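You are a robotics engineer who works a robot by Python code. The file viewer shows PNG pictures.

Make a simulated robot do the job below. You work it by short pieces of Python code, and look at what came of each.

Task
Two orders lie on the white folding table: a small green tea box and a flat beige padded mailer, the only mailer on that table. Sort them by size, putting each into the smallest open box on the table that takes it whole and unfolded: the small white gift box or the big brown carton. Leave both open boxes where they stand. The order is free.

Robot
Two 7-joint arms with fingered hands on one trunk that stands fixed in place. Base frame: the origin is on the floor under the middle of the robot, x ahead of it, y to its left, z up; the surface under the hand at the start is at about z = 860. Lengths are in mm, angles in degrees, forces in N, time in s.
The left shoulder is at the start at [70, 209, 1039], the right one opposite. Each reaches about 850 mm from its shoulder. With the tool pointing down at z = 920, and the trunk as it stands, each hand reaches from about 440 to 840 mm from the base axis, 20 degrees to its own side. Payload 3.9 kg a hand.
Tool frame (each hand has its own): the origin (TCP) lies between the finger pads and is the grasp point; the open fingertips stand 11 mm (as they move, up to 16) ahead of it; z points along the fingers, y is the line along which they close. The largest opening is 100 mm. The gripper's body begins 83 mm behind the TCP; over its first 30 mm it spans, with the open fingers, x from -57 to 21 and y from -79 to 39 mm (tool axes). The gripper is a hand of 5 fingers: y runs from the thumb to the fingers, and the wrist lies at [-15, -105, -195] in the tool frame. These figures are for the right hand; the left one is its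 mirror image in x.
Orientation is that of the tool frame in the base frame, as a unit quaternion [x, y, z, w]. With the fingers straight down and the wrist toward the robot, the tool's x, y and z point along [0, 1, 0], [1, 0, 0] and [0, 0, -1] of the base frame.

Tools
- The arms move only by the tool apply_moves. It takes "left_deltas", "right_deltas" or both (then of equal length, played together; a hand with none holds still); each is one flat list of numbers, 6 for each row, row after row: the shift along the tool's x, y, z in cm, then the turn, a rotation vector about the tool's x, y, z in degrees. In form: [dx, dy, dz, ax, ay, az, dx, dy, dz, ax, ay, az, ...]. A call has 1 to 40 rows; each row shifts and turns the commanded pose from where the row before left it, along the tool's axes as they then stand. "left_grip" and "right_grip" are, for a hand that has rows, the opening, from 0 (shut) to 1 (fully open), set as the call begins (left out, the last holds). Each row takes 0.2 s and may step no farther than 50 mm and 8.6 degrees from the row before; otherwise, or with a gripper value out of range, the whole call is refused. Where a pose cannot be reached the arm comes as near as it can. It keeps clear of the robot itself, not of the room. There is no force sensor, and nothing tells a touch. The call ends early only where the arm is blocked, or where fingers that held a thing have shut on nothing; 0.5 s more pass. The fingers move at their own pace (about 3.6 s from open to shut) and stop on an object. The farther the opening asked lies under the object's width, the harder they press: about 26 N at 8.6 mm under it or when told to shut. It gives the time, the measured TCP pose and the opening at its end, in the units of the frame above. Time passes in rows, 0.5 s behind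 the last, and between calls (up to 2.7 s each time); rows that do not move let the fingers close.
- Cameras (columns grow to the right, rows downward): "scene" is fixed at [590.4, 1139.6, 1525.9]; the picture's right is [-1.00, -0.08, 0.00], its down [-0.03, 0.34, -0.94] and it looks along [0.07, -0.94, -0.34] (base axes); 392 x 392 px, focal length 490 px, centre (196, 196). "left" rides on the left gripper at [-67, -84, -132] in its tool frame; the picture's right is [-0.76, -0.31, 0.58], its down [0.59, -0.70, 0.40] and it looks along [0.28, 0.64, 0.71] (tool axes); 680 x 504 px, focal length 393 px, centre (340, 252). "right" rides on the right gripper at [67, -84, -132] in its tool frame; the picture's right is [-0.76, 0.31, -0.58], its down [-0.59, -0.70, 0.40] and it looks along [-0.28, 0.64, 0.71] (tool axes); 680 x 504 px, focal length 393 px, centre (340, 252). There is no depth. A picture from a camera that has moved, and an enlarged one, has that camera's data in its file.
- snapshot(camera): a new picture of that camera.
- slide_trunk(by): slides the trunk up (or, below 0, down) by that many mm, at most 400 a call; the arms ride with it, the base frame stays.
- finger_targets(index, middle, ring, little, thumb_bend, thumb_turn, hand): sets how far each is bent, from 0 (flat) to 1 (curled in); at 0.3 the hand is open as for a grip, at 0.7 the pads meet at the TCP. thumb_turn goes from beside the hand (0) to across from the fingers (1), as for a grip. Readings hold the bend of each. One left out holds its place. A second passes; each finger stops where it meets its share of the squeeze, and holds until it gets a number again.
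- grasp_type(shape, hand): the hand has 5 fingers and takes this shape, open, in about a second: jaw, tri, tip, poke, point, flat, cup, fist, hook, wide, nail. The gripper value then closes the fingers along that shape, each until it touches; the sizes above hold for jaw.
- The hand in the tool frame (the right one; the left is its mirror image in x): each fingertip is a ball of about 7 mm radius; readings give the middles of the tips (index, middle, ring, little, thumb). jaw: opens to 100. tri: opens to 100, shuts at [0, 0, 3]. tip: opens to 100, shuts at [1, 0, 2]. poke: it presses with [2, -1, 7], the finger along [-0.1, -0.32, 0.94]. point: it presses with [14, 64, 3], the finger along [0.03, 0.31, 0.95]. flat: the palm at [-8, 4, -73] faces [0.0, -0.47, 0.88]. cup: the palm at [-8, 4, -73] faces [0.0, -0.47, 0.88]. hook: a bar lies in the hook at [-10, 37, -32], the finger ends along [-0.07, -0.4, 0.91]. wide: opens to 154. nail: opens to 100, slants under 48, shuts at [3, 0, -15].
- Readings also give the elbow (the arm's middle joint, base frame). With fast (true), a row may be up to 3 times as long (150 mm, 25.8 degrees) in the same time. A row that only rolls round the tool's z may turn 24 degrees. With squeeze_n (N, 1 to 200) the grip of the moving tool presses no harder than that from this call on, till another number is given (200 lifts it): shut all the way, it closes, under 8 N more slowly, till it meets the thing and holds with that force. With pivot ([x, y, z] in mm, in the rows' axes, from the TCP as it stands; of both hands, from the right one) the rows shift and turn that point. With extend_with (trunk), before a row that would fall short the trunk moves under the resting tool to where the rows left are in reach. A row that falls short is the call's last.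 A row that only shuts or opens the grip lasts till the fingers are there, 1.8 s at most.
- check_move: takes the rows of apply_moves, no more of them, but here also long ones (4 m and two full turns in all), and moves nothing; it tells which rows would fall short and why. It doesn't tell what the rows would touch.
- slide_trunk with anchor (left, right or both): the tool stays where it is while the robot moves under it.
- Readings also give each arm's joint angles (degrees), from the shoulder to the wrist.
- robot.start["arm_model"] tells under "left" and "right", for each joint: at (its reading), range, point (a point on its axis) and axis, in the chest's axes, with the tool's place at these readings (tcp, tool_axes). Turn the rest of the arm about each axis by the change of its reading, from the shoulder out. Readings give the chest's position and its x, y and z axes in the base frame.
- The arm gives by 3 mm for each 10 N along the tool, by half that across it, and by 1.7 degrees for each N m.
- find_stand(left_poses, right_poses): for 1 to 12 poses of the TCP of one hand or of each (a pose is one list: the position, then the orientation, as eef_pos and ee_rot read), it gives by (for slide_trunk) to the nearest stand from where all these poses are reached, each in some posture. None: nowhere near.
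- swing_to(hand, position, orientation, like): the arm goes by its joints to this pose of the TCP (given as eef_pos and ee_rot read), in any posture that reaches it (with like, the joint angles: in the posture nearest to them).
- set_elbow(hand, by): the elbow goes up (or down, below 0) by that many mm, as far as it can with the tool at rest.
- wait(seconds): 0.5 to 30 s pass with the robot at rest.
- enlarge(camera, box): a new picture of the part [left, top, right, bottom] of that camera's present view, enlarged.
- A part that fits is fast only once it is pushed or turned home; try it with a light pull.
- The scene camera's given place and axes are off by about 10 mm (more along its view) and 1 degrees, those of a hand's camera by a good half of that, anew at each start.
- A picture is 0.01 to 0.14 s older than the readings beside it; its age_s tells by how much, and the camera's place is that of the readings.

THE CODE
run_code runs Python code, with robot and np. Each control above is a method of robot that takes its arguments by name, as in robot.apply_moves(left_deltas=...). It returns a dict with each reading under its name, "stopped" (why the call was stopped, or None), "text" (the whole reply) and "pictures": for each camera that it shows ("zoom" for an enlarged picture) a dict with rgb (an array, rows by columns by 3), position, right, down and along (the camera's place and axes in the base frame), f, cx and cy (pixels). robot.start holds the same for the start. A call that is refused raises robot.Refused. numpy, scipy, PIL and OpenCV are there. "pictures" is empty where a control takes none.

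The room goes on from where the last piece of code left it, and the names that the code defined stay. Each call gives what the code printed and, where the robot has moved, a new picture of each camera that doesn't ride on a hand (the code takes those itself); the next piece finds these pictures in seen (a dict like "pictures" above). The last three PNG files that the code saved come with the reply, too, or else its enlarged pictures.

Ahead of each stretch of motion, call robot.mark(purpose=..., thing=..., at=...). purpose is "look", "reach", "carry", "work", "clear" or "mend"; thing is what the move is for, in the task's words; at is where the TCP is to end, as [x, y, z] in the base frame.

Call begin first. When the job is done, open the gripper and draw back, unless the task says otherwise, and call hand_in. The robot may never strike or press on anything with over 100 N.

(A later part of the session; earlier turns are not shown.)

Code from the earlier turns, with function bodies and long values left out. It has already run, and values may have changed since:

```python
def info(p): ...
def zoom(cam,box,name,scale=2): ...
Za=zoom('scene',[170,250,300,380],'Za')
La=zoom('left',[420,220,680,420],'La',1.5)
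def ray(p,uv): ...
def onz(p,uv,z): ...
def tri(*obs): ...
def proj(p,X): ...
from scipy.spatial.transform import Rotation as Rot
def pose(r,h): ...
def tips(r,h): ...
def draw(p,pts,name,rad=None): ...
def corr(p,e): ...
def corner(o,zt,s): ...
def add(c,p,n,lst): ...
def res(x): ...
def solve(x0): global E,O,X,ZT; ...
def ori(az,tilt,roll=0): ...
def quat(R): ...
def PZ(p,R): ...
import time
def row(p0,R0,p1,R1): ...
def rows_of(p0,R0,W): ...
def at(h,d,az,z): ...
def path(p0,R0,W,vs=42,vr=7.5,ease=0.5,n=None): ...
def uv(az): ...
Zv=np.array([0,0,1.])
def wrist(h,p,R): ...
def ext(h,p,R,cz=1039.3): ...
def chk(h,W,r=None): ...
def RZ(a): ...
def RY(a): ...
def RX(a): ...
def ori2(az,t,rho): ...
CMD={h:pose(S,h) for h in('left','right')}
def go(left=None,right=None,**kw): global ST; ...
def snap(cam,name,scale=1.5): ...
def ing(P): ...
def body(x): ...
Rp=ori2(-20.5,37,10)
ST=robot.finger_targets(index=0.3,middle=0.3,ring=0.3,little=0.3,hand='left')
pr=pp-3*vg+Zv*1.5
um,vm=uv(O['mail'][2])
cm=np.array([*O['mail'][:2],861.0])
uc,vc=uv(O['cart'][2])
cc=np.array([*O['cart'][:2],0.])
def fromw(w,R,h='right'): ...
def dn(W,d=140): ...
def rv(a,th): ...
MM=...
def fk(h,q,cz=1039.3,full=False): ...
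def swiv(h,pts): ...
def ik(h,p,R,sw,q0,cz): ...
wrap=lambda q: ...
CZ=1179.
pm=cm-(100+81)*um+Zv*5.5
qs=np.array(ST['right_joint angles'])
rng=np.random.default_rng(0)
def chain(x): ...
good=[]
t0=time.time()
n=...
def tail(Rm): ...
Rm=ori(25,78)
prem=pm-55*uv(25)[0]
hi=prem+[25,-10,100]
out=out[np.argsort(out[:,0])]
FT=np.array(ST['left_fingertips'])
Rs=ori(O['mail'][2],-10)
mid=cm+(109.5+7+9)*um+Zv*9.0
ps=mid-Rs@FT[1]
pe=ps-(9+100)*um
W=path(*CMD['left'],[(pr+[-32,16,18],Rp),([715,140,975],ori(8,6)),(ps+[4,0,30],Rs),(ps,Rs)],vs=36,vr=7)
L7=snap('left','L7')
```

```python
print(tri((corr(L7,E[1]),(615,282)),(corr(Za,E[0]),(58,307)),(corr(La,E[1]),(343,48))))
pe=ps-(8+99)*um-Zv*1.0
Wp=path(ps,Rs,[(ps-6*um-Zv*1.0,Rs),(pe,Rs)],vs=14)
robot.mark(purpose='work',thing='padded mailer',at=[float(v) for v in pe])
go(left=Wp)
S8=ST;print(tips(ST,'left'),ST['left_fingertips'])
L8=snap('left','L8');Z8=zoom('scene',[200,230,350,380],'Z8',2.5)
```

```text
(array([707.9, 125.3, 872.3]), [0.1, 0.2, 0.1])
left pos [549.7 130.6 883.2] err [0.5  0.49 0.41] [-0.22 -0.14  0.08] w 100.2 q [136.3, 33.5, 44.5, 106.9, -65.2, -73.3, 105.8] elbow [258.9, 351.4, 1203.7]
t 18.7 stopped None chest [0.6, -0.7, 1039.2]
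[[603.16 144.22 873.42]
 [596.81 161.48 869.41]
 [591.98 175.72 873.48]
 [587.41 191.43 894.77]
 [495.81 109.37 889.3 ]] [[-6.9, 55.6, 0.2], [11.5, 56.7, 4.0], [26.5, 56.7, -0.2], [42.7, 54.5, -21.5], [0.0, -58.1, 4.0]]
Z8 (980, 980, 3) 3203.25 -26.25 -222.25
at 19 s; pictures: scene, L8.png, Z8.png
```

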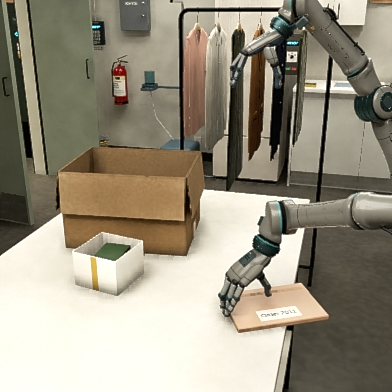

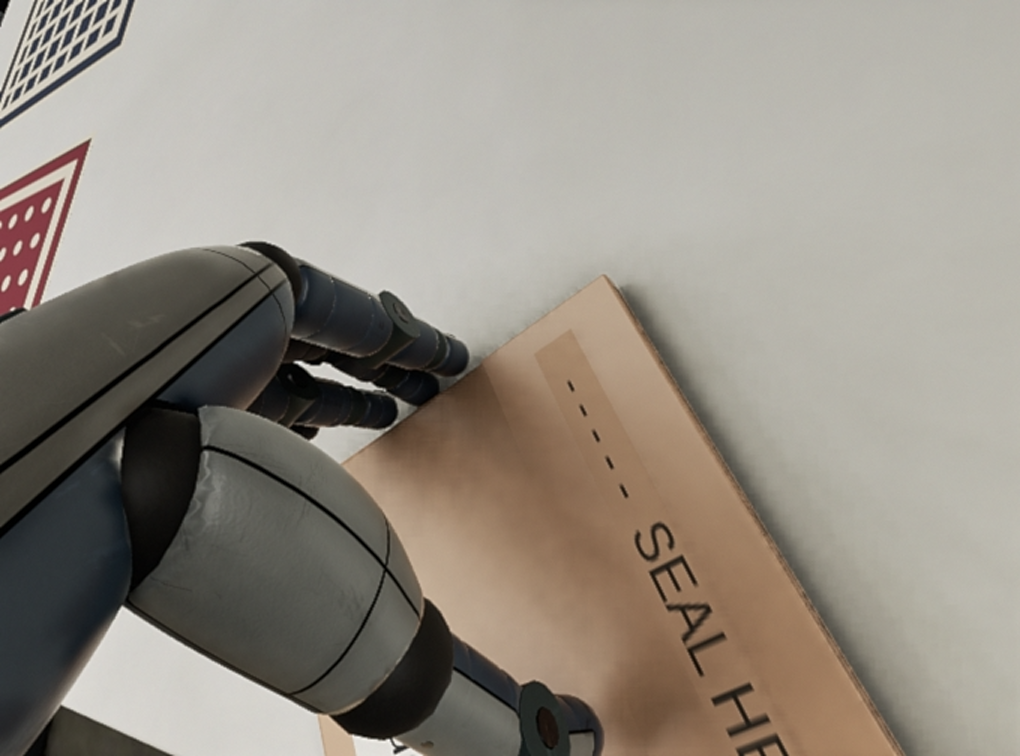

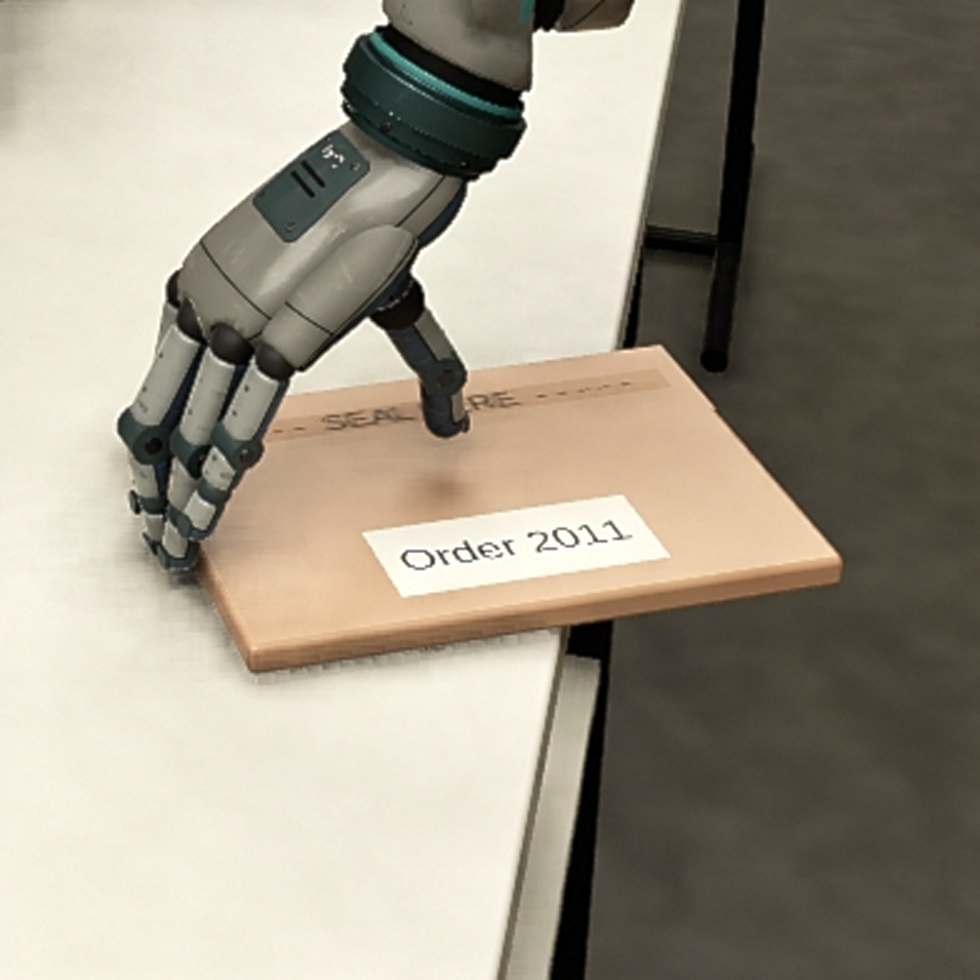

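```python
rest=np.array([480,390,985.])
W=path(*CMD['left'],[(pe+8*um+Zv*22,Rs),(pe+[5,60,70],ori(18,-7)),(rest,ori(5,0))],vs=42)
robot.mark(purpose='clear',thing='padded mailer',at=[480.,390.,1125.])
go(left=W)
ST=robot.slide_trunk(by=140,anchor='right');print(ST['text'])
CMD={h:pose(ST,h) for h in('left','right')}
Z9=zoom('scene',[215,250,345,380],'Z9',2.5)
```

```text
left pos [478.5 388.6 985. ] err [-1.5 -1.4  0. ] [ 0.   -0.    0.11] w 100.2 q [154.6, 94.5, 51.9, 116.5, -68.8, -99.6, 58.2] elbow [86.4, 497.6, 1032.6]
t 21.0 stopped None chest [0.9, -0.9, 1039.3]
time: 23.6
left_eef_pos: [479.0, 390.1, 1124.3]
left_ee_rot: [0.675, 0.738, -0.002, 0.0]
left_width: 100.2
left_shape: jaw
left_bend: [0.3, 0.3, 0.3, 0.3, 0.27, 0.98]
left_fingertips: [[-6.9, 55.6, 0.2], [11.5, 56.7, 4.0], [26.5, 56.7, -0.2], [42.7, 54.5, -21.5], [0.0, -58.1, 4.0]]
left_joint angles: [151.0, 94.4, 55.0, 116.4, -68.9, -99.1, 58.0]
left_elbow: [88.0, 497.2, 1174.8]
right_eef_pos: [534.7, -153.8, 1349.6]
right_ee_rot: [0.688, 0.726, 0.001, 0.001]
right_width: 100.1
right_shape: jaw
right_bend: [0.3, 0.3, 0.3, 0.3, 0.3, 0.98]
right_fingertips: [[6.1, 55.8, 0.7], [-11.0, 57.2, 3.7], [-27.6, 56.7, 0.3], [-43.5, 53.7, -21.0], [-0.5, -57.9, 2.3]]
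right_joint angles: [169.8, 25.1, 35.9, 81.3, -19.0, -82.9, 50.0]
right_elbow: [139.0, -314.7, 1440.6]
trunk travel left (down, up): [-820.0, 20.0]
chest position: [-0.2, -1.1, 1178.9]
chest axes: [[1.0, 0.0, 0.0001], [0.0, 1.0, 0.0], [-0.0001, 0.0, 1.0]]
Z9 (980, 980, 3) 3696.25 -143.25 -407.0
at 24 s; pictures: scene, Z9.png
```

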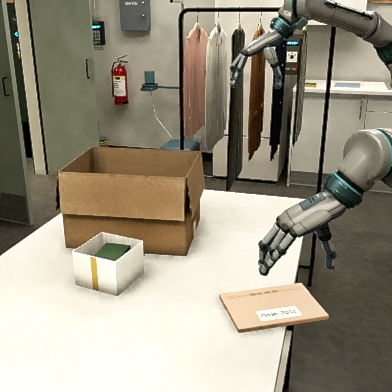

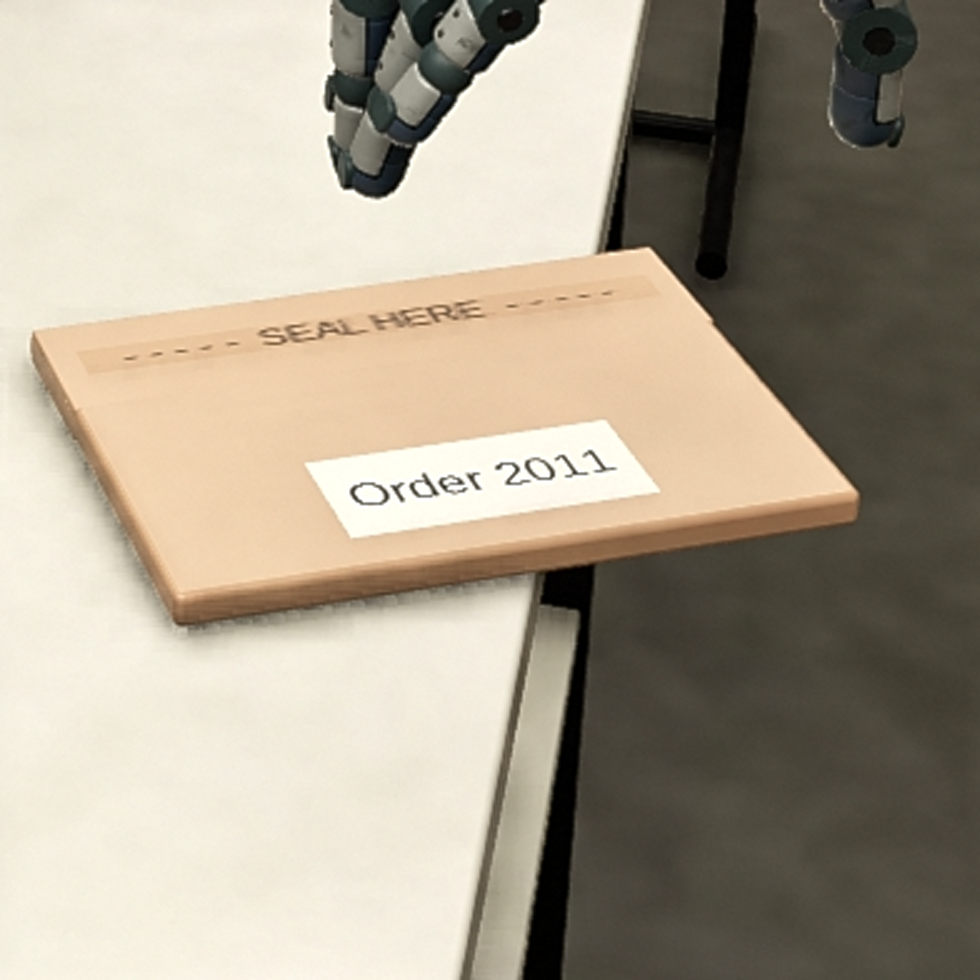

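```python
z9=corr(Z9,E[0])
MC=np.array([onz(z9,u,872.3) for u in[(32,331),(650,247),(860,491),(172,598)]]);print(MC)
cm=MC.mean(0);cm[2]=866.5;d=MC[0]+MC[3]-MC[1]-MC[2];azm=np.degrees(np.arctan2(d[1],d[0]));um,vm=uv(azm);print(cm,azm,np.linalg.norm(d)/2)
e1,e2=onz(z9,(645,0),861),onz(z9,(461,979),861);ne=np.cross(e2-e1,Zv);ne/=np.linalg.norm(ne);print(e1,e2,ne)
pm=cm-80*um;print(pm,(pm-e1)@ne,(cm-e1)@ne)
qs=np.array(ST['right_joint angles'])
Rm=ori(azm+3,80);prem=pm-55*um;hi=prem+[20,-10,100]
out=[]
for k in range(1200):
    x=rng.uniform([200,-220,950,0,45,25],[480,-40,1300,50,100,85])
    p,R=fromw(x[:3],ori(x[3],x[4]))
    if ext('right',p,R,CZ)<285 or p[2]<1030: continue
    q1,c=ik('right',p,R,x[5],np.array([30,30,100,110,-90,50,-75.]),CZ)
    if c>.1 or q1[5]<25 or (q1<MM['right'][5][:,0]+7).any() or (q1>MM['right'][5][:,1]-7).any(): continue
    F=[fk('right',qs+(q1-qs)*s,CZ) for s in np.linspace(0,1,15)]
    P=np.array([a for a,b in F]);d=(P[-1]-P[0])/np.linalg.norm(P[-1]-P[0])
    dev=np.linalg.norm(np.cross(P-P[0],d),axis=1).max();dip=P[-1,2]-P[:,2].min()
    rr=Rot.from_matrix([b for a,b in F]+[Rm]);ang=np.degrees((rr[:-1].inv()*rr[1:]).magnitude()).sum()
    ln=np.linalg.norm(np.diff(np.vstack([P,hi]),axis=0),axis=1).sum()
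    out.append(np.r_[ln+2*ang,ln,ang,dev,dip,x,p,q1])
out=np.array(out);out=out[np.argsort(out[:,0])]
print(out[:16].round().astype(int))
```

```text
[[613.65  86.88 872.3 ]
 [404.78  18.32 872.3 ]
 [359.38 159.3  872.3 ]
 [568.97 228.47 872.3 ]]
[486.7  123.24 866.5 ] 18.218112282942155 220.27167942491374
[ 379.23 -191.94  861.  ] [496.06 368.58 861.  ] [ 0.98 -0.2   0.  ]
[410.71  98.23 866.5 ] -28.396912640321318 40.891311653853485
[[ 934  674  130   70    0  438 -174 1032   41   67   82  595  -18 1051   58   57  101  113  -85   30  -43]
 [ 955  660  148   68   45  355 -144 1111   48   75   84  488   27 1162   70   63   97  134  -72   38  -56]
 [ 958  659  149   82   34  348 -146 1026   47   77   76  482   22 1084   47   60  105  129  -97   40  -47]
 [ 961  634  164   61    0  335  -41 1123   49   48   78  465  131 1072   71   41   96  130  -14   46 -115]
 [ 983  652  166   85    0  373  -49 1104   47   45   76  507  116 1040   67   41   98  123   -9   41 -119]
 [ 984  682  151   70    4  392 -136 1047   42   71   72  543   23 1082   46   54  113  122  -76   30  -61]
 [ 990  733  128   89    0  462 -165 1093   33   77   83  634  -36 1151   69   55  100  111  -75   40  -54]
 [ 991  708  142   78   35  323 -115 1054   29   81   82  498   -1 1128   65   58   88  135  -83   69  -81]
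 [1003  694  154   67   24  312  -89 1038   36   72   70  480   52 1078   50   51  100  133  -74   54  -86]
 [1015  717  149   97    0  356 -101 1099   27   68   77  545   13 1124   63   53  102  131  -52   58  -96]
 [1022  710  156  117   53  292  -58 1074   50   73   84  421  118 1118   75   45   81  137  -69   58  -79]
 [1023  724  150  106    0  369  -84 1037   26   68   71  560   27 1060   52   47  102  123  -64   57  -92]
 [1025  720  153   56   48  357  -98 1126   43   77   80  504   58 1185   70   53   99  132  -61   46  -76]
 [1026  743  142  149    0  349 -177 1066   17   71   84  554  -98 1102   59   69  100  134  -67   62  -84]
 [1032  754  139  107    0  455 -144  958   42   82   63  600    4 1036   36   42  120  100 -127   39  -23]
 [1033  751  141   72    0  447  -62  989   37   73   69  612   80 1033   51   35  104  100  -87   41  -61]]
at 24 s; pictures: none, as the robot has not moved
```

```python
p,R=fromw((375,-130,1060),ori(38,70))
q1,c=ik('right',p,R,78,np.array([55,55,100,120,-80,40,-60.]),CZ);print(p,q1,c)
P=np.array([fk('right',qs+(q1-qs)*s,CZ)[0] for s in np.linspace(0,1,11)]);print(P.round().T)
assert P[:,0].max()<620 and P[:,2].min()>1050
robot.mark(purpose='reach',thing='padded mailer',at=[float(v) for v in pm])
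ST=robot.swing_to(hand='right',position=[float(v) for v in p],orientation=quat(R),like=[float(v) for v in q1])
print(ST['time'],ST['stopped'],ST['right_eef_pos'],ST['right_joint angles'],ST['right_elbow'],ST['chest position'])
CMD['right']=(p,R)
W=path(p,R,[(hi+[15,0,15],ori(azm+8,79)),(prem+[0,0,25],Rm),(prem+6*um,Rm)],vs=38)
FR=np.array(ST['right_fingertips'])
def inm(P): P=np.atleast_2d(P)-cm;return np.c_[P@um,P@vm,P[:,2]]
for p_,R_ in W: print(p_.round(),round(ext('right',p_,R_,CZ)),inm(p_+R_@FR[4]).round())
print(chk('right',W+[(pm,Rm)]+tail(Rm)))
```

```text
[ 538.51   16.79 1092.16] [ 57.02  56.52 102.01 126.55 -68.04  41.5  -71.23] 5.795997332302171e-07
[[ 535.  561.  569.  565.  554.  542.  534.  530.  532.  536.  539.]
 [-154. -100.  -47.    1.   42.   74.   92.   96.   83.   56.   17.]
 [1349. 1273. 1208. 1156. 1119. 1099. 1090. 1090. 1093. 1094. 1092.]]
Traceback (most recent call last):
  File "code32", line 7, in <module>
    ST=robot.swing_to(hand='right',position=[float(v) for v in p],orientation=quat(R),like=[float(v) for v in q1])
Refused: it found no way there; nothing moved
at 24 s; pictures: scene
```

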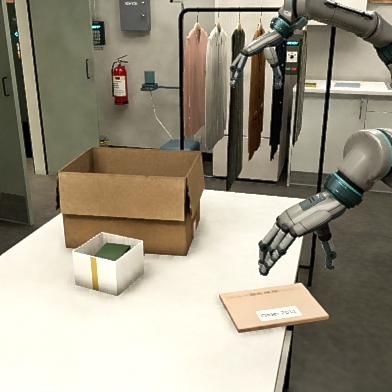

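```python
CMD['right']=pose(ST,'right')
FR=np.array(ST['right_fingertips'])
def inm(P): P=np.atleast_2d(P)-cm;return np.c_[P@um,P@vm,P[:,2]]
def mk(x):
    wx,wy,wz,a1,t1,a2,t2=x
    return path(*CMD['right'],[fromw((wx,wy,wz),ori(a1,t1)),(hi+[15,0,15],ori(a2,t2)),(prem+[0,0,25],Rm),(prem+6*um,Rm)],vs=42,vr=7.8)
good=[];t0=time.time();n=0
cands=[[438,-174,1032,41,67,30,79],[400,-150,1100,40,70,30,79],[400,-150,1200,30,60,30,79],[400,-150,1200,15,50,25,75],[400,-170,1250,20,70,25,80],[400,-150,1150,45,55,35,75]]
while time.time()-t0<55:
    x=np.array(cands[n],float) if n<len(cands) else rng.uniform([370,-200,1020,20,45,22,65],[480,-100,1300,55,85,48,85]);n+=1
    W=mk(x);c=chk('right',W+[(pm,Rm)])
    print(x.round(),len(W),c[:130])
    if c.startswith('every'): good.append(x)
```

```text
short: row 15, 16, 17, 18, 19, 20, 21, 22, 23 (row 15: joint 3, 5 at its end (1 is at the shoulder); short b
[ 410. -192. 1200.   37.   73.   29.   81.] 23 right hand would fall short: row 12, 13, 14, 15, 16, 17, 18, 19, 20, 21, 22, 23 (row 12: joint 3, 5 at its end (1 is at the should
[ 473. -162. 1149.   21.   63.   27.   79.] 22 right hand would fall short: row 10, 11, 12, 13, 14, 15, 16, 17, 18, 19, 20, 21, 22 (row 10: joint 3, 5 at its end (1 is at the sh
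[ 384. -197. 1236.   38.   79.   28.   67.] 25 right hand would fall short: row 12, 13, 14, 15, 16, 17, 18, 19, 20, 21, 22, 23, 24, 25 (row 12: joint 3, 5 at its end (1 is at th
[ 457. -164. 1264.   32.   70.   22.   73.] 25 right hand would fall short: row 13, 14, 15, 16, 17, 18, 19, 20, 21, 22, 23, 24, 25 (row 13: joint 3, 5 at its end (1 is at the sh
[ 408. -102. 1204.   35.   75.   40.   82.] 24 right hand would fall short: row 12, 13, 14, 15, 16, 17, 18, 19, 20, 21, 22, 23 (row 12: joint 3, 5 at its end (1 is at the should
[ 405. -142. 1114.   34.   67.   30.   65.] 21 right hand would fall short: row 11, 12, 13, 14, 15, 16, 17, 18, 19, 20, 21 (row 11: joint 3, 5 at its end (1 is at the shoulder);
[ 474. -155. 1147.   22.   55.   35.   74.] 21 right hand would fall short: row 10, 11, 12, 13, 14, 15, 16, 17, 18, 19, 20, 21 (row 10: joint 3, 5 at its end (1 is at the should
[ 430. -175. 1179.   31.   68.   23.   69.] 23 right hand would fall short: row 12, 13, 14, 15, 16, 17, 18, 19, 20, 21, 22, 23 (row 12: joint 3, 5 at its end (1 is at the should
[ 417. -134. 1114.   43.   59.   45.   84.] 20 every row is in reach
[ 390. -101. 1218.   43.   59.   32.   78.] 21 right hand would fall short: row 13, 14, 15, 16, 17, 18, 19, 20 (row 13: joint 3, 5 at its end (1 is at the shoulder); short by 17
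[ 375. -129. 1023.   40.   83.   28.   81.] 22 right hand would fall short: row 11, 12, 13, 14, 15, 16, 17, 18, 19, 20, 21, 22 (row 11: joint 3, 5 at its end (1 is at the should
[ 452. -153. 1250.   21.   62.   48.   75.] 24 right hand would fall short: row 11, 12, 13, 14, 15, 16, 17, 18, 19, 20, 21, 22, 23 (row 11: joint 3, 5 at its end (1 is at the sh
[ 416. -196. 1119.   38.   61.   37.   71.] 21 right hand would fall short: row 12, 13, 14, 15, 16, 17, 18, 19, 20 (row 12: joint 3, 5 at its end (1 is at the shoulder); short b
[ 396. -185. 1210.   38.   81.   31.   80.] 25 right hand would fall short: row 12, 13, 14, 15, 16, 17, 18, 19, 20, 21, 22, 23, 24, 25 (row 12: joint 3, 5 at its end (1 is at th
[ 444. -113. 1198.   39.   64.   32.   70.] 22 right hand would fall short: row 14, 15, 16, 17, 18, 19, 20, 21 (row 14: joint 3, 5 at its end (1 is at the shoulder); short by 43
[ 442. -105. 1248.   27.   61.   48.   69.] 24 right hand would fall short: row 14, 15, 17 (row 14: joint 3, 5 at its end (1 is at the shoulder); short by 22.0 mm and 1.0 degree
[ 418. -125. 1288.   21.   59.   38.   68.] 23 right hand would fall short: row 12, 13, 14, 15, 16, 17, 18, 19, 20, 21, 22, 23 (row 12: joint 3, 5 at its end (1 is at the should
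[ 461. -189. 1171.   34.   70.   33.   74.] 23 right hand would fall short: row 12, 13, 14, 15, 16, 17, 18, 19, 20, 21, 22 (row 12: joint 3, 5 at its end (1 is at the shoulder);
[ 466. -180. 1139.   49.   64.   41.   74.] 23 right hand would fall short: row 16, 17, 18, 19, 20, 21 (row 16: joint 3, 5 at its end (1 is at the shoulder); short by 37.0 mm an
[ 480. -171. 1187.   43.   60.   30.   82.] 22 every row is in reach
[ 475. -137. 1286.   20.   85.   26.   78.] 28 right hand would fall short: row 12, 13, 15, 17, 18, 19, 20, 21, 22, 23, 24, 25, 26, 27, 28, 29 (row 12: joint 3, 5 at its end (1 
[ 464. -194. 1294.   41.   57.   47.   67.] 25 right hand would fall short: row 17, 18 (row 17: joint 3, 5 at its end (1 is at the shoulder); short by 32.0 mm and 1.0 degrees; a
[ 372. -129. 1098.   26.   48.   47.   71.] 19 right hand would fall short: row 10, 11, 12, 13, 14, 15, 16, 17, 18, 19 (row 10: joint 3, 5 at its end (1 is at the shoulder); sho
[ 430. -122. 1269.   23.   49.   40.   84.] 20 right hand would fall short: row 10, 11, 12, 13, 14, 15, 16, 17, 18, 19, 20 (row 10: joint 3, 5 at its end (1 is at the shoulder);
[ 445. -134. 1264.   47.   46.   35.   66.] 21 every row is in reach
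[ 432. -141. 1123.   24.   48.   30.   83.] 19 right hand would fall short: row 10, 11, 12, 13, 14, 15, 16, 17, 18, 19 (row 10: joint 3, 5 at its end (1 is at the shoulder); sho
[ 467. -193. 1059.   33.   46.   35.   74.] 21 right hand would fall short: row 13, 14, 15, 16, 17, 18, 19, 20 (row 13: joint 3, 5 at its end (1 is at the shoulder); short by 32
[ 428. -146. 1159.   33.   79.   37.   76.] 24 right hand would fall short: row 11, 12, 13, 14, 15, 16, 17, 18, 19, 20, 21, 22, 23, 24 (row 11: joint 3, 5 at its end (1 is at th
[ 445. -127. 1189.   44.   74.   33.   80.] 24 right hand would fall short: row 14, 15, 16, 17, 18, 19, 20, 21, 22, 23 (row 14: joint 3, 5 at its end (1 is at the shoulder); sho
[ 466. -196. 1175.   22.   58.   22.   67.] 22 right hand would fall short: row 10, 11, 12, 13, 14, 15, 16, 17, 18, 19, 20, 21, 22 (row 10: joint 3, 5 at its end (1 is at the sh
[ 429. -135. 1181.   28.   57.   30.   80.] 20 right hand would fall short: row 10, 11, 12, 13, 14, 15, 16, 17, 18, 19, 20 (row 10: joint 3, 5 at its end (1 is at the shoulder);
[ 468. -172. 1124.   22.   69.   43.   84.] 24 right hand would fall short: row 10, 11, 12, 13, 14, 15, 16, 17, 18, 19, 20, 21, 22, 23, 24, 25 (row 10: joint 3, 5 at its end (1 
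[ 410. -122. 1178.   22.   60.   36.   84.] 20 right hand would fall short: row 9, 10, 11, 12, 13, 14, 15, 16, 17, 18, 19, 20, 21 (row 9: joint 3, 5 at its end (1 is at the shou
[ 439. -116. 1222.   49.   48.   36.   69.] 20 every row is in reach
[ 447. -106. 1088.   22.   71.   39.   68.] 23 right hand would fall short: row 9, 10, 11, 16, 17, 18, 19, 20, 21, 22, 23, 24 (row 9: joint 5 at its end (1 is at the shoulder); 
[ 413. -153. 1028.   54.   49.   23.   69.] 20 every row is in reach
[ 423. -141. 1249.   27.   79.   41.   74.] 26 right hand would fall short: row 12, 13, 14, 15, 16, 17, 18, 19, 20, 21, 22, 23, 24, 25, 26 (row 12: joint 3, 5 at its end (1 is a
[ 449. -127. 1294.   51.   74.   32.   73.] 26 right hand would fall short: row 17, 18, 19, 20, 21, 22, 23, 24, 25 (row 17: joint 3, 5 at its end (1 is at the shoulder); short b
[ 449. -121. 1082.   52.   51.   33.   78.] 19 every row is in reach
[ 403. -150. 1139.   38.   64.   42.   77.] 21 right hand would fall short: row 11, 12, 13, 14, 15, 16, 17, 18, 19, 20 (row 11: joint 3, 5 at its end (1 is at the shoulder); sho
[ 467. -111. 1245.   28.   77.   36.   84.] 25 right hand would fall short: row 11, 12, 13, 14, 15, 16, 17, 18, 19, 20, 21, 22, 23, 24, 25 (row 11: joint 3, 5 at its end (1 is a
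[ 399. -130. 1100.   47.   53.   33.   75.] 18 right hand would fall short: row 12, 13, 14, 15, 16, 17 (row 12: joint 3, 5 at its end (1 is at the shoulder); short by 17.0 mm an
[ 385. -101. 1168.   23.   47.   41.   72.] 18 right hand would fall short: row 9, 10, 11, 12, 13, 14, 15, 16, 17, 18 (row 9: joint 3, 5 at its end (1 is at the shoulder); short
[ 373. -134. 1209.   39.   61.   40.   69.] 21 right hand would fall short: row 13, 14, 15, 16, 17, 18, 19, 20 (row 13: joint 3, 5 at its end (1 is at the shoulder); short by 32
[ 458. -191. 1100.   37.   50.   40.   82.] 20 right hand would fall short: row 12, 13, 14, 15, 16, 17, 18, 19 (row 12: joint 3, 5 at its end (1 is at the shoulder); short by 32
[ 468. -191. 1203.   35.   54.   46.   81.] 22 right hand would fall short: row 13, 14, 15, 16, 17, 18, 19, 20, 21 (row 13: joint 3, 5 at its end (1 is at the shoulder); short b
[ 417. -141. 1178.   44.   79.   40.   80.] 24 right hand would fall short: row 13, 14, 15, 16, 17, 18, 19, 20, 21, 22, 23 (row 13: joint 3, 5 at its end (1 is at the shoulder);
[ 388. -156. 1279.   46.   64.   39.   71.] 23 right hand would fall short: row 15, 16, 17, 18, 19, 20, 21, 22, 23 (row 15: joint 3, 5 at its end (1 is at the shoulder); short b
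at 24 s; pictures: scene
```

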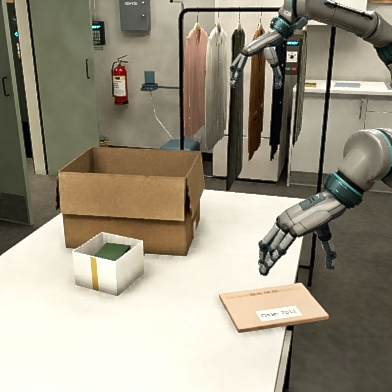

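```python
def tail(Rm): return [(pm+[15,0,70],Rm),([560,-80,1090],ori(0,75)),([680,-220,1210],ori(-10,72)),fromw(cc-235*uc+20*vc+Zv*1215,ori(-10,50)),fromw(cc-197*uc+20*vc+Zv*1180,ori(-10,25)),fromw(cc-197*uc+20*vc+Zv*1190,ori(-10,12))]
for x in good+[np.array(v,float) for v in([440,-125,1150,50,50,35,75],[430,-125,1120,50,52,38,78],[445,-125,1120,48,55,38,80])]:
    W=mk(x);print(x.round(),len(W),np.array([w[0] for w in W]).max(0).round(),chk('right',W+[(pm,Rm)]+tail(Rm))[:140])
```

```text
[ 455. -198. 1124.   52.   51.   34.   73.] 20 [ 578.   83. 1338.] every row is in reach
[ 411. -160. 1147.   46.   62.   46.   81.] 22 [ 554.   83. 1344.] every row is in reach
[ 437. -103. 1079.   42.   71.   46.   69.] 23 [ 590.   83. 1342.] every row is in reach
[ 437. -111. 1053.   54.   65.   32.   80.] 20 [ 554.   83. 1340.] every row is in reach
[ 461. -167. 1221.   54.   82.   47.   70.] 28 [ 570.   83. 1350.] every row is in reach
[ 428. -125. 1229.   51.   55.   32.   69.] 21 [ 554.   83. 1348.] every row is in reach
[ 453. -113. 1116.   49.   65.   40.   83.] 22 [ 588.   83. 1343.] every row is in reach
[ 410. -136. 1196.   54.   63.   26.   78.] 22 [ 535.   83. 1349.] every row is in reach
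[ 409. -118. 1051.   55.   55.   24.   82.] 20 [ 535.   83. 1334.] every row is in reach
[ 452. -180. 1023.   55.   56.   47.   75.] 21 [ 567.   83. 1331.] every row is in reach
[ 444. -153. 1115.   53.   69.   29.   72.] 22 [ 564.   83. 1346.] every row is in reach
[ 473. -169. 1249.   55.   46.   46.   67.] 22 [ 583.   83. 1345.] every row is in reach
[ 446. -147. 1144.   51.   60.   24.   83.] 21 [ 574.   83. 1344.] every row is in reach
[ 469. -101. 1202.   48.   60.   26.   73.] 22 [ 605.   83. 1347.] every row is in reach
[ 398. -103. 1055.   41.   49.   32.   79.] 19 [ 552.   83. 1332.] every row is in reach
[ 479. -188. 1087.   52.   65.   37.   68.] 22 [ 603.   83. 1341.] every row is in reach
[ 478. -131. 1212.   44.   50.   40.   69.] 21 [ 624.   83. 1342.] every row is in reach
[ 417. -134. 1114.   43.   59.   45.   84.] 20 [ 567.   83. 1338.] every row is in reach
[ 480. -171. 1187.   43.   60.   30.   82.] 22 [ 631.   83. 1345.] every row is in reach
[ 445. -134. 1264.   47.   46.   35.   66.] 21 [ 578.   83. 1346.] every row is in reach
[ 439. -116. 1222.   49.   48.   36.   69.] 20 [ 568.   83. 1344.] every row is in reach
[ 413. -153. 1028.   54.   49.   23.   69.] 20 [ 535.   83. 1331.] every row is in reach
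[ 449. -121. 1082.   52.   51.   33.   78.] 19 [ 570.   83. 1334.] every row is in reach
[ 440. -125. 1150.   50.   50.   35.   75.] 19 [ 568.   83. 1340.] every row is in reach
[ 430. -125. 1120.   50.   52.   38.   78.] 19 [ 559.   83. 1338.] every row is in reach
[ 445. -125. 1120.   48.   55.   38.   80.] 20 [ 581.   83. 1339.] every row is in reach
at 24 s; pictures: scene
```

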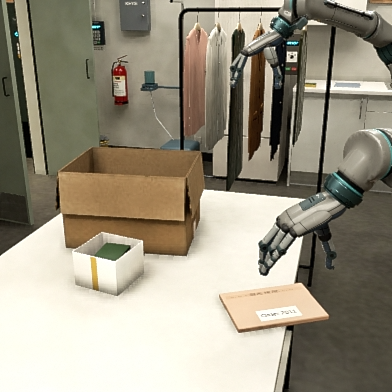

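```python
W=mk([430,-125,1120,50,52,38,78])
for p_,R_ in W: print(p_.round(),round(ext('right',p_,R_,CZ)),inm(p_+R_@np.array([0,-36,4])).round())
robot.mark(purpose='reach',thing='padded mailer',at=[float(v) for v in pm])
go(right=W,right_grip=0.55)
S10=ST;print(inm(tips(ST,'right')))
R10=snap('right','R10');Z10=zoom('scene',[242,230,392,380],'Z10',2.5)
print(chk('right',[(pm,Rm)]+tail(Rm)))
```

```text
[ 537. -142. 1338.] 502 [[ -70. -260.  466.]]
[ 541. -123. 1319.] 482 [[ -60. -246.  445.]]
[ 546. -100. 1295.] 459 [[ -49. -229.  418.]]
[ 549.  -76. 1270.] 437 [[ -37. -211.  391.]]
[ 552.  -53. 1245.] 416 [[ -25. -193.  362.]]
[ 555.  -30. 1218.] 398 [[ -13. -174.  333.]]
[ 557.   -7. 1190.] 384 [[  -2. -155.  302.]]
[ 558.   14. 1160.] 374 [[  10. -136.  269.]]
[ 559.   35. 1126.] 370 [[  20. -118.  232.]]
[ 559.   50. 1089.] 373 [[  29. -102.  192.]]
[ 539.   58. 1058.] 363 [[ 16. -86. 159.]]
[ 502.   62. 1040.] 342 [[-15. -69. 140.]]
[ 464.   64. 1025.] 327 [[-48. -53. 123.]]
[ 427.   67. 1008.] 323 [[-80. -37. 106.]]
[395.  71. 984.] 335 [[-107.  -22.   81.]]
[376.  75. 952.] 362 [[-123.  -12.   49.]]
[362.  79. 918.] 395 [[-134.   -4.   16.]]
[359.  81. 886.] 426 [[-137.    0.  -17.]]
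[364.  83. 866.] 444 [[-131.   -0.  -36.]]
right pos [362.8  84.2 866. ] err [-1.36  1.29 -0.5 ] [-0.01  0.03 -0.18] w 55.0 q [-18.9, 17.6, 127.0, 101.2, -162.3, 62.2, -60.8] elbow [-5.1, -272.3, 906.9]
t 28.5 stopped None chest [0.1, -0.7, 1178.5]
[[-120.47    8.32   32.71]
 [-119.24   -8.54   33.25]
 [-122.51  -25.02   33.16]
 [-134.01  -41.81   37.07]
 [-132.99    2.29  -35.6 ]]
Z10 (980, 980, 3) 3203.25 -300.5 -222.25
every row is in reach
at 29 s; pictures: scene, R10.png, Z10.png
```

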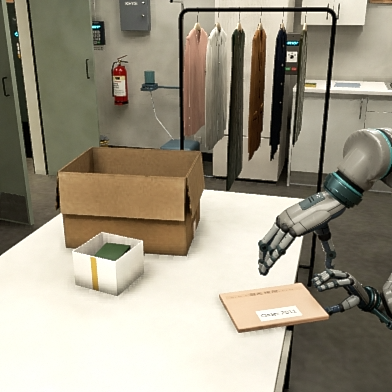

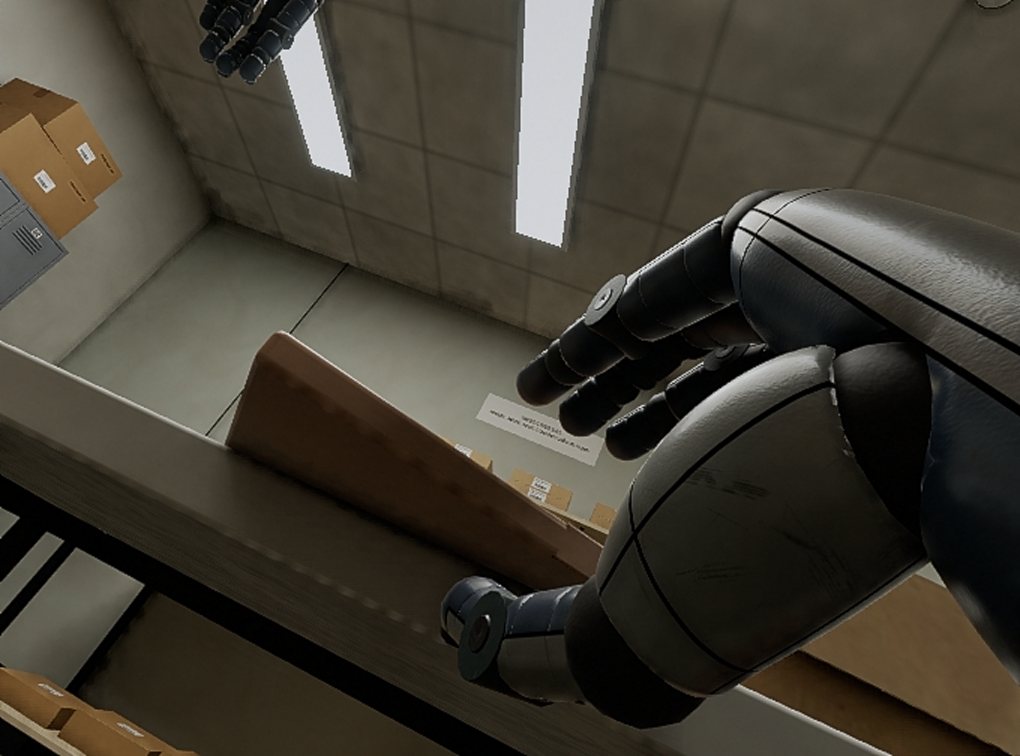

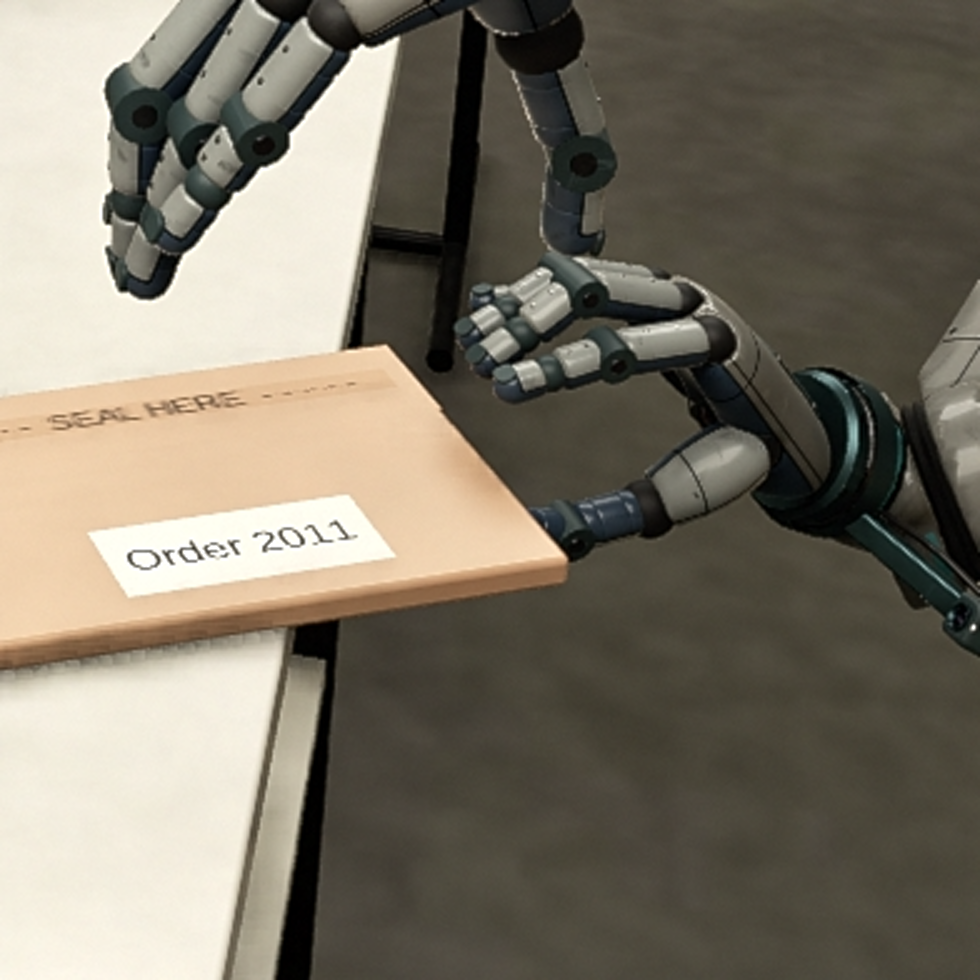

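```python
pm=cm-81*um+1*vm+Zv*0.8
robot.mark(purpose='reach',thing='padded mailer',at=[float(v) for v in pm])
go(right=path(*CMD['right'],[(pm,Rm)],vs=20),right_grip=0.3)
go(right=[(pm,Rm)],right_grip=0.0,squeeze_n=22)
S11=ST;print(inm(tips(ST,'right')),ST['right_fingertips'],ST['right_bend'])
R11=snap('right','R11');Z11=zoom('scene',[215,230,365,380],'Z11',2.5)
```

```text
right pos [408.2 100.7 867.9] err [-1.24  1.83  0.6 ] [ 0.04  0.1  -0.12] w 28.5 q [-6.3, 17.2, 120.7, 96.3, -150.0, 63.3, -66.6] elbow [54.3, -272.9, 895.4]
t 29.7 stopped None chest [0.3, -0.7, 1178.5]
right pos [407.7 100.6 868.1] err [-1.74  1.73  0.8 ] [-0.23 -0.   -0.02] w 5.5 q [-6.3, 17.3, 120.8, 96.4, -150.2, 63.2, -66.6] elbow [54.3, -272.9, 895.4]
t 31.4 stopped None chest [-0.0, -0.6, 1178.5]
[[-78.91   8.49  10.31]
 [-76.98  -7.73  10.18]
 [-79.1  -23.76   9.64]
 [-90.91 -38.99  12.04]
 [-82.32   3.13  -9.84]] [[5.1, 9.2, 1.9], [-11.2, 9.2, 3.0], [-27.1, 8.1, 0.2], [-41.7, 8.2, -12.6], [0.0, -11.3, 1.8]] [0.69, 0.69, 0.7, 0.71, 0.66, 1.0]
Z11 (980, 980, 3) 3203.25 -124.25 -222.25
at 31 s; pictures: scene, R11.png, Z11.png
```

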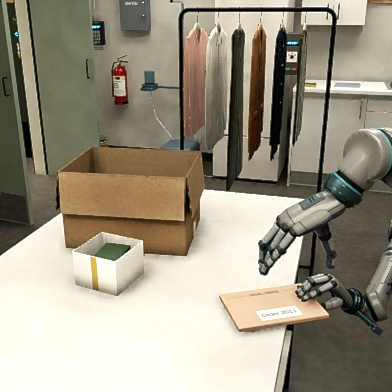

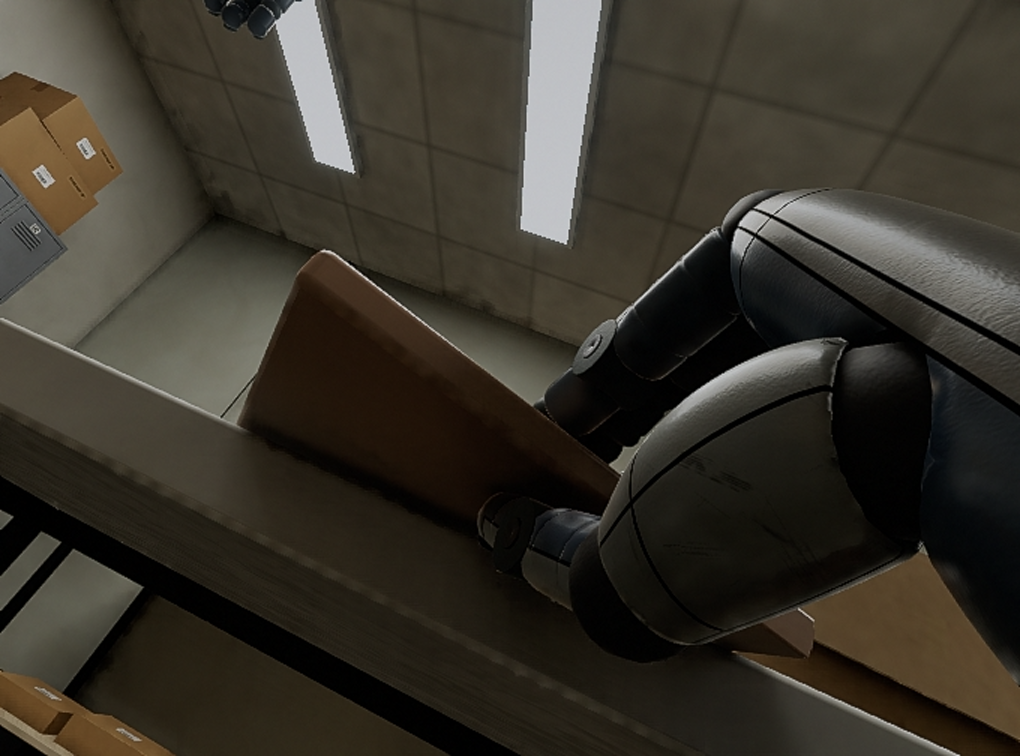

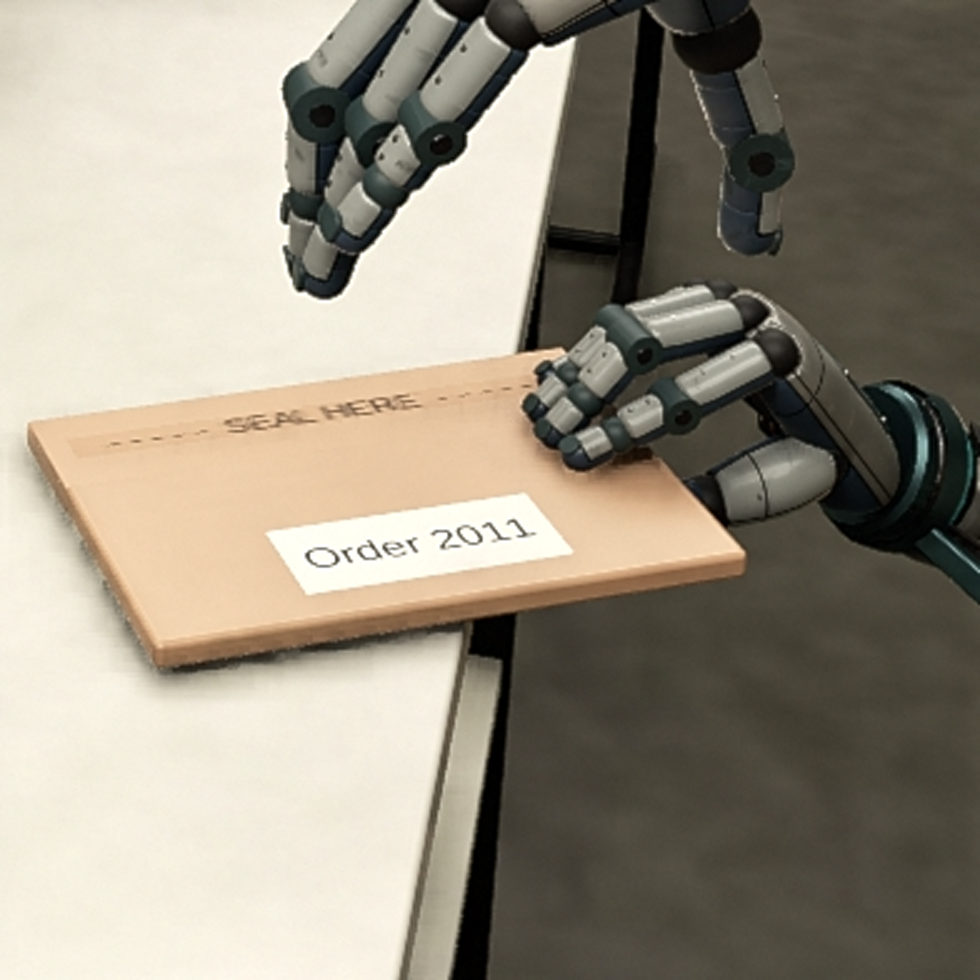

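```python
robot.mark(purpose='carry',thing='padded mailer',at=[865.,-270.,1045.])
W=path(*CMD['right'],[(pm+[2,0,45],Rm),(pm+[42,-8,130],Rm)],vs=30)
go(right=W)
S12=ST;print(ST['right_fingertips'],ST['right_bend'])
R12=snap('right','R12');Z12=zoom('scene',[190,180,360,350],'Z12',2.5)
```

```text
right pos [450.7  91.1 998.4] err [-0.74  0.23  1.1 ] [-0.14  0.13 -0.04] w 8.0 q [-1.4, 19.8, 125.1, 117.2, -122.3, 45.4, -83.3] elbow [81.6, -284.2, 897.9]
t 33.3 stopped None chest [0.2, -0.7, 1178.5]
[[8.2, 9.6, 3.5], [-10.5, 8.0, 4.1], [-28.2, 7.3, -0.3], [-43.2, 8.1, -11.7], [1.9, -10.1, 0.5]] [0.68, 0.69, 0.7, 0.71, 0.66, 1.0]
Z12 (980, 980, 3) 2826.5 34.5 92.25
at 33 s; pictures: scene, R12.png, Z12.png
```

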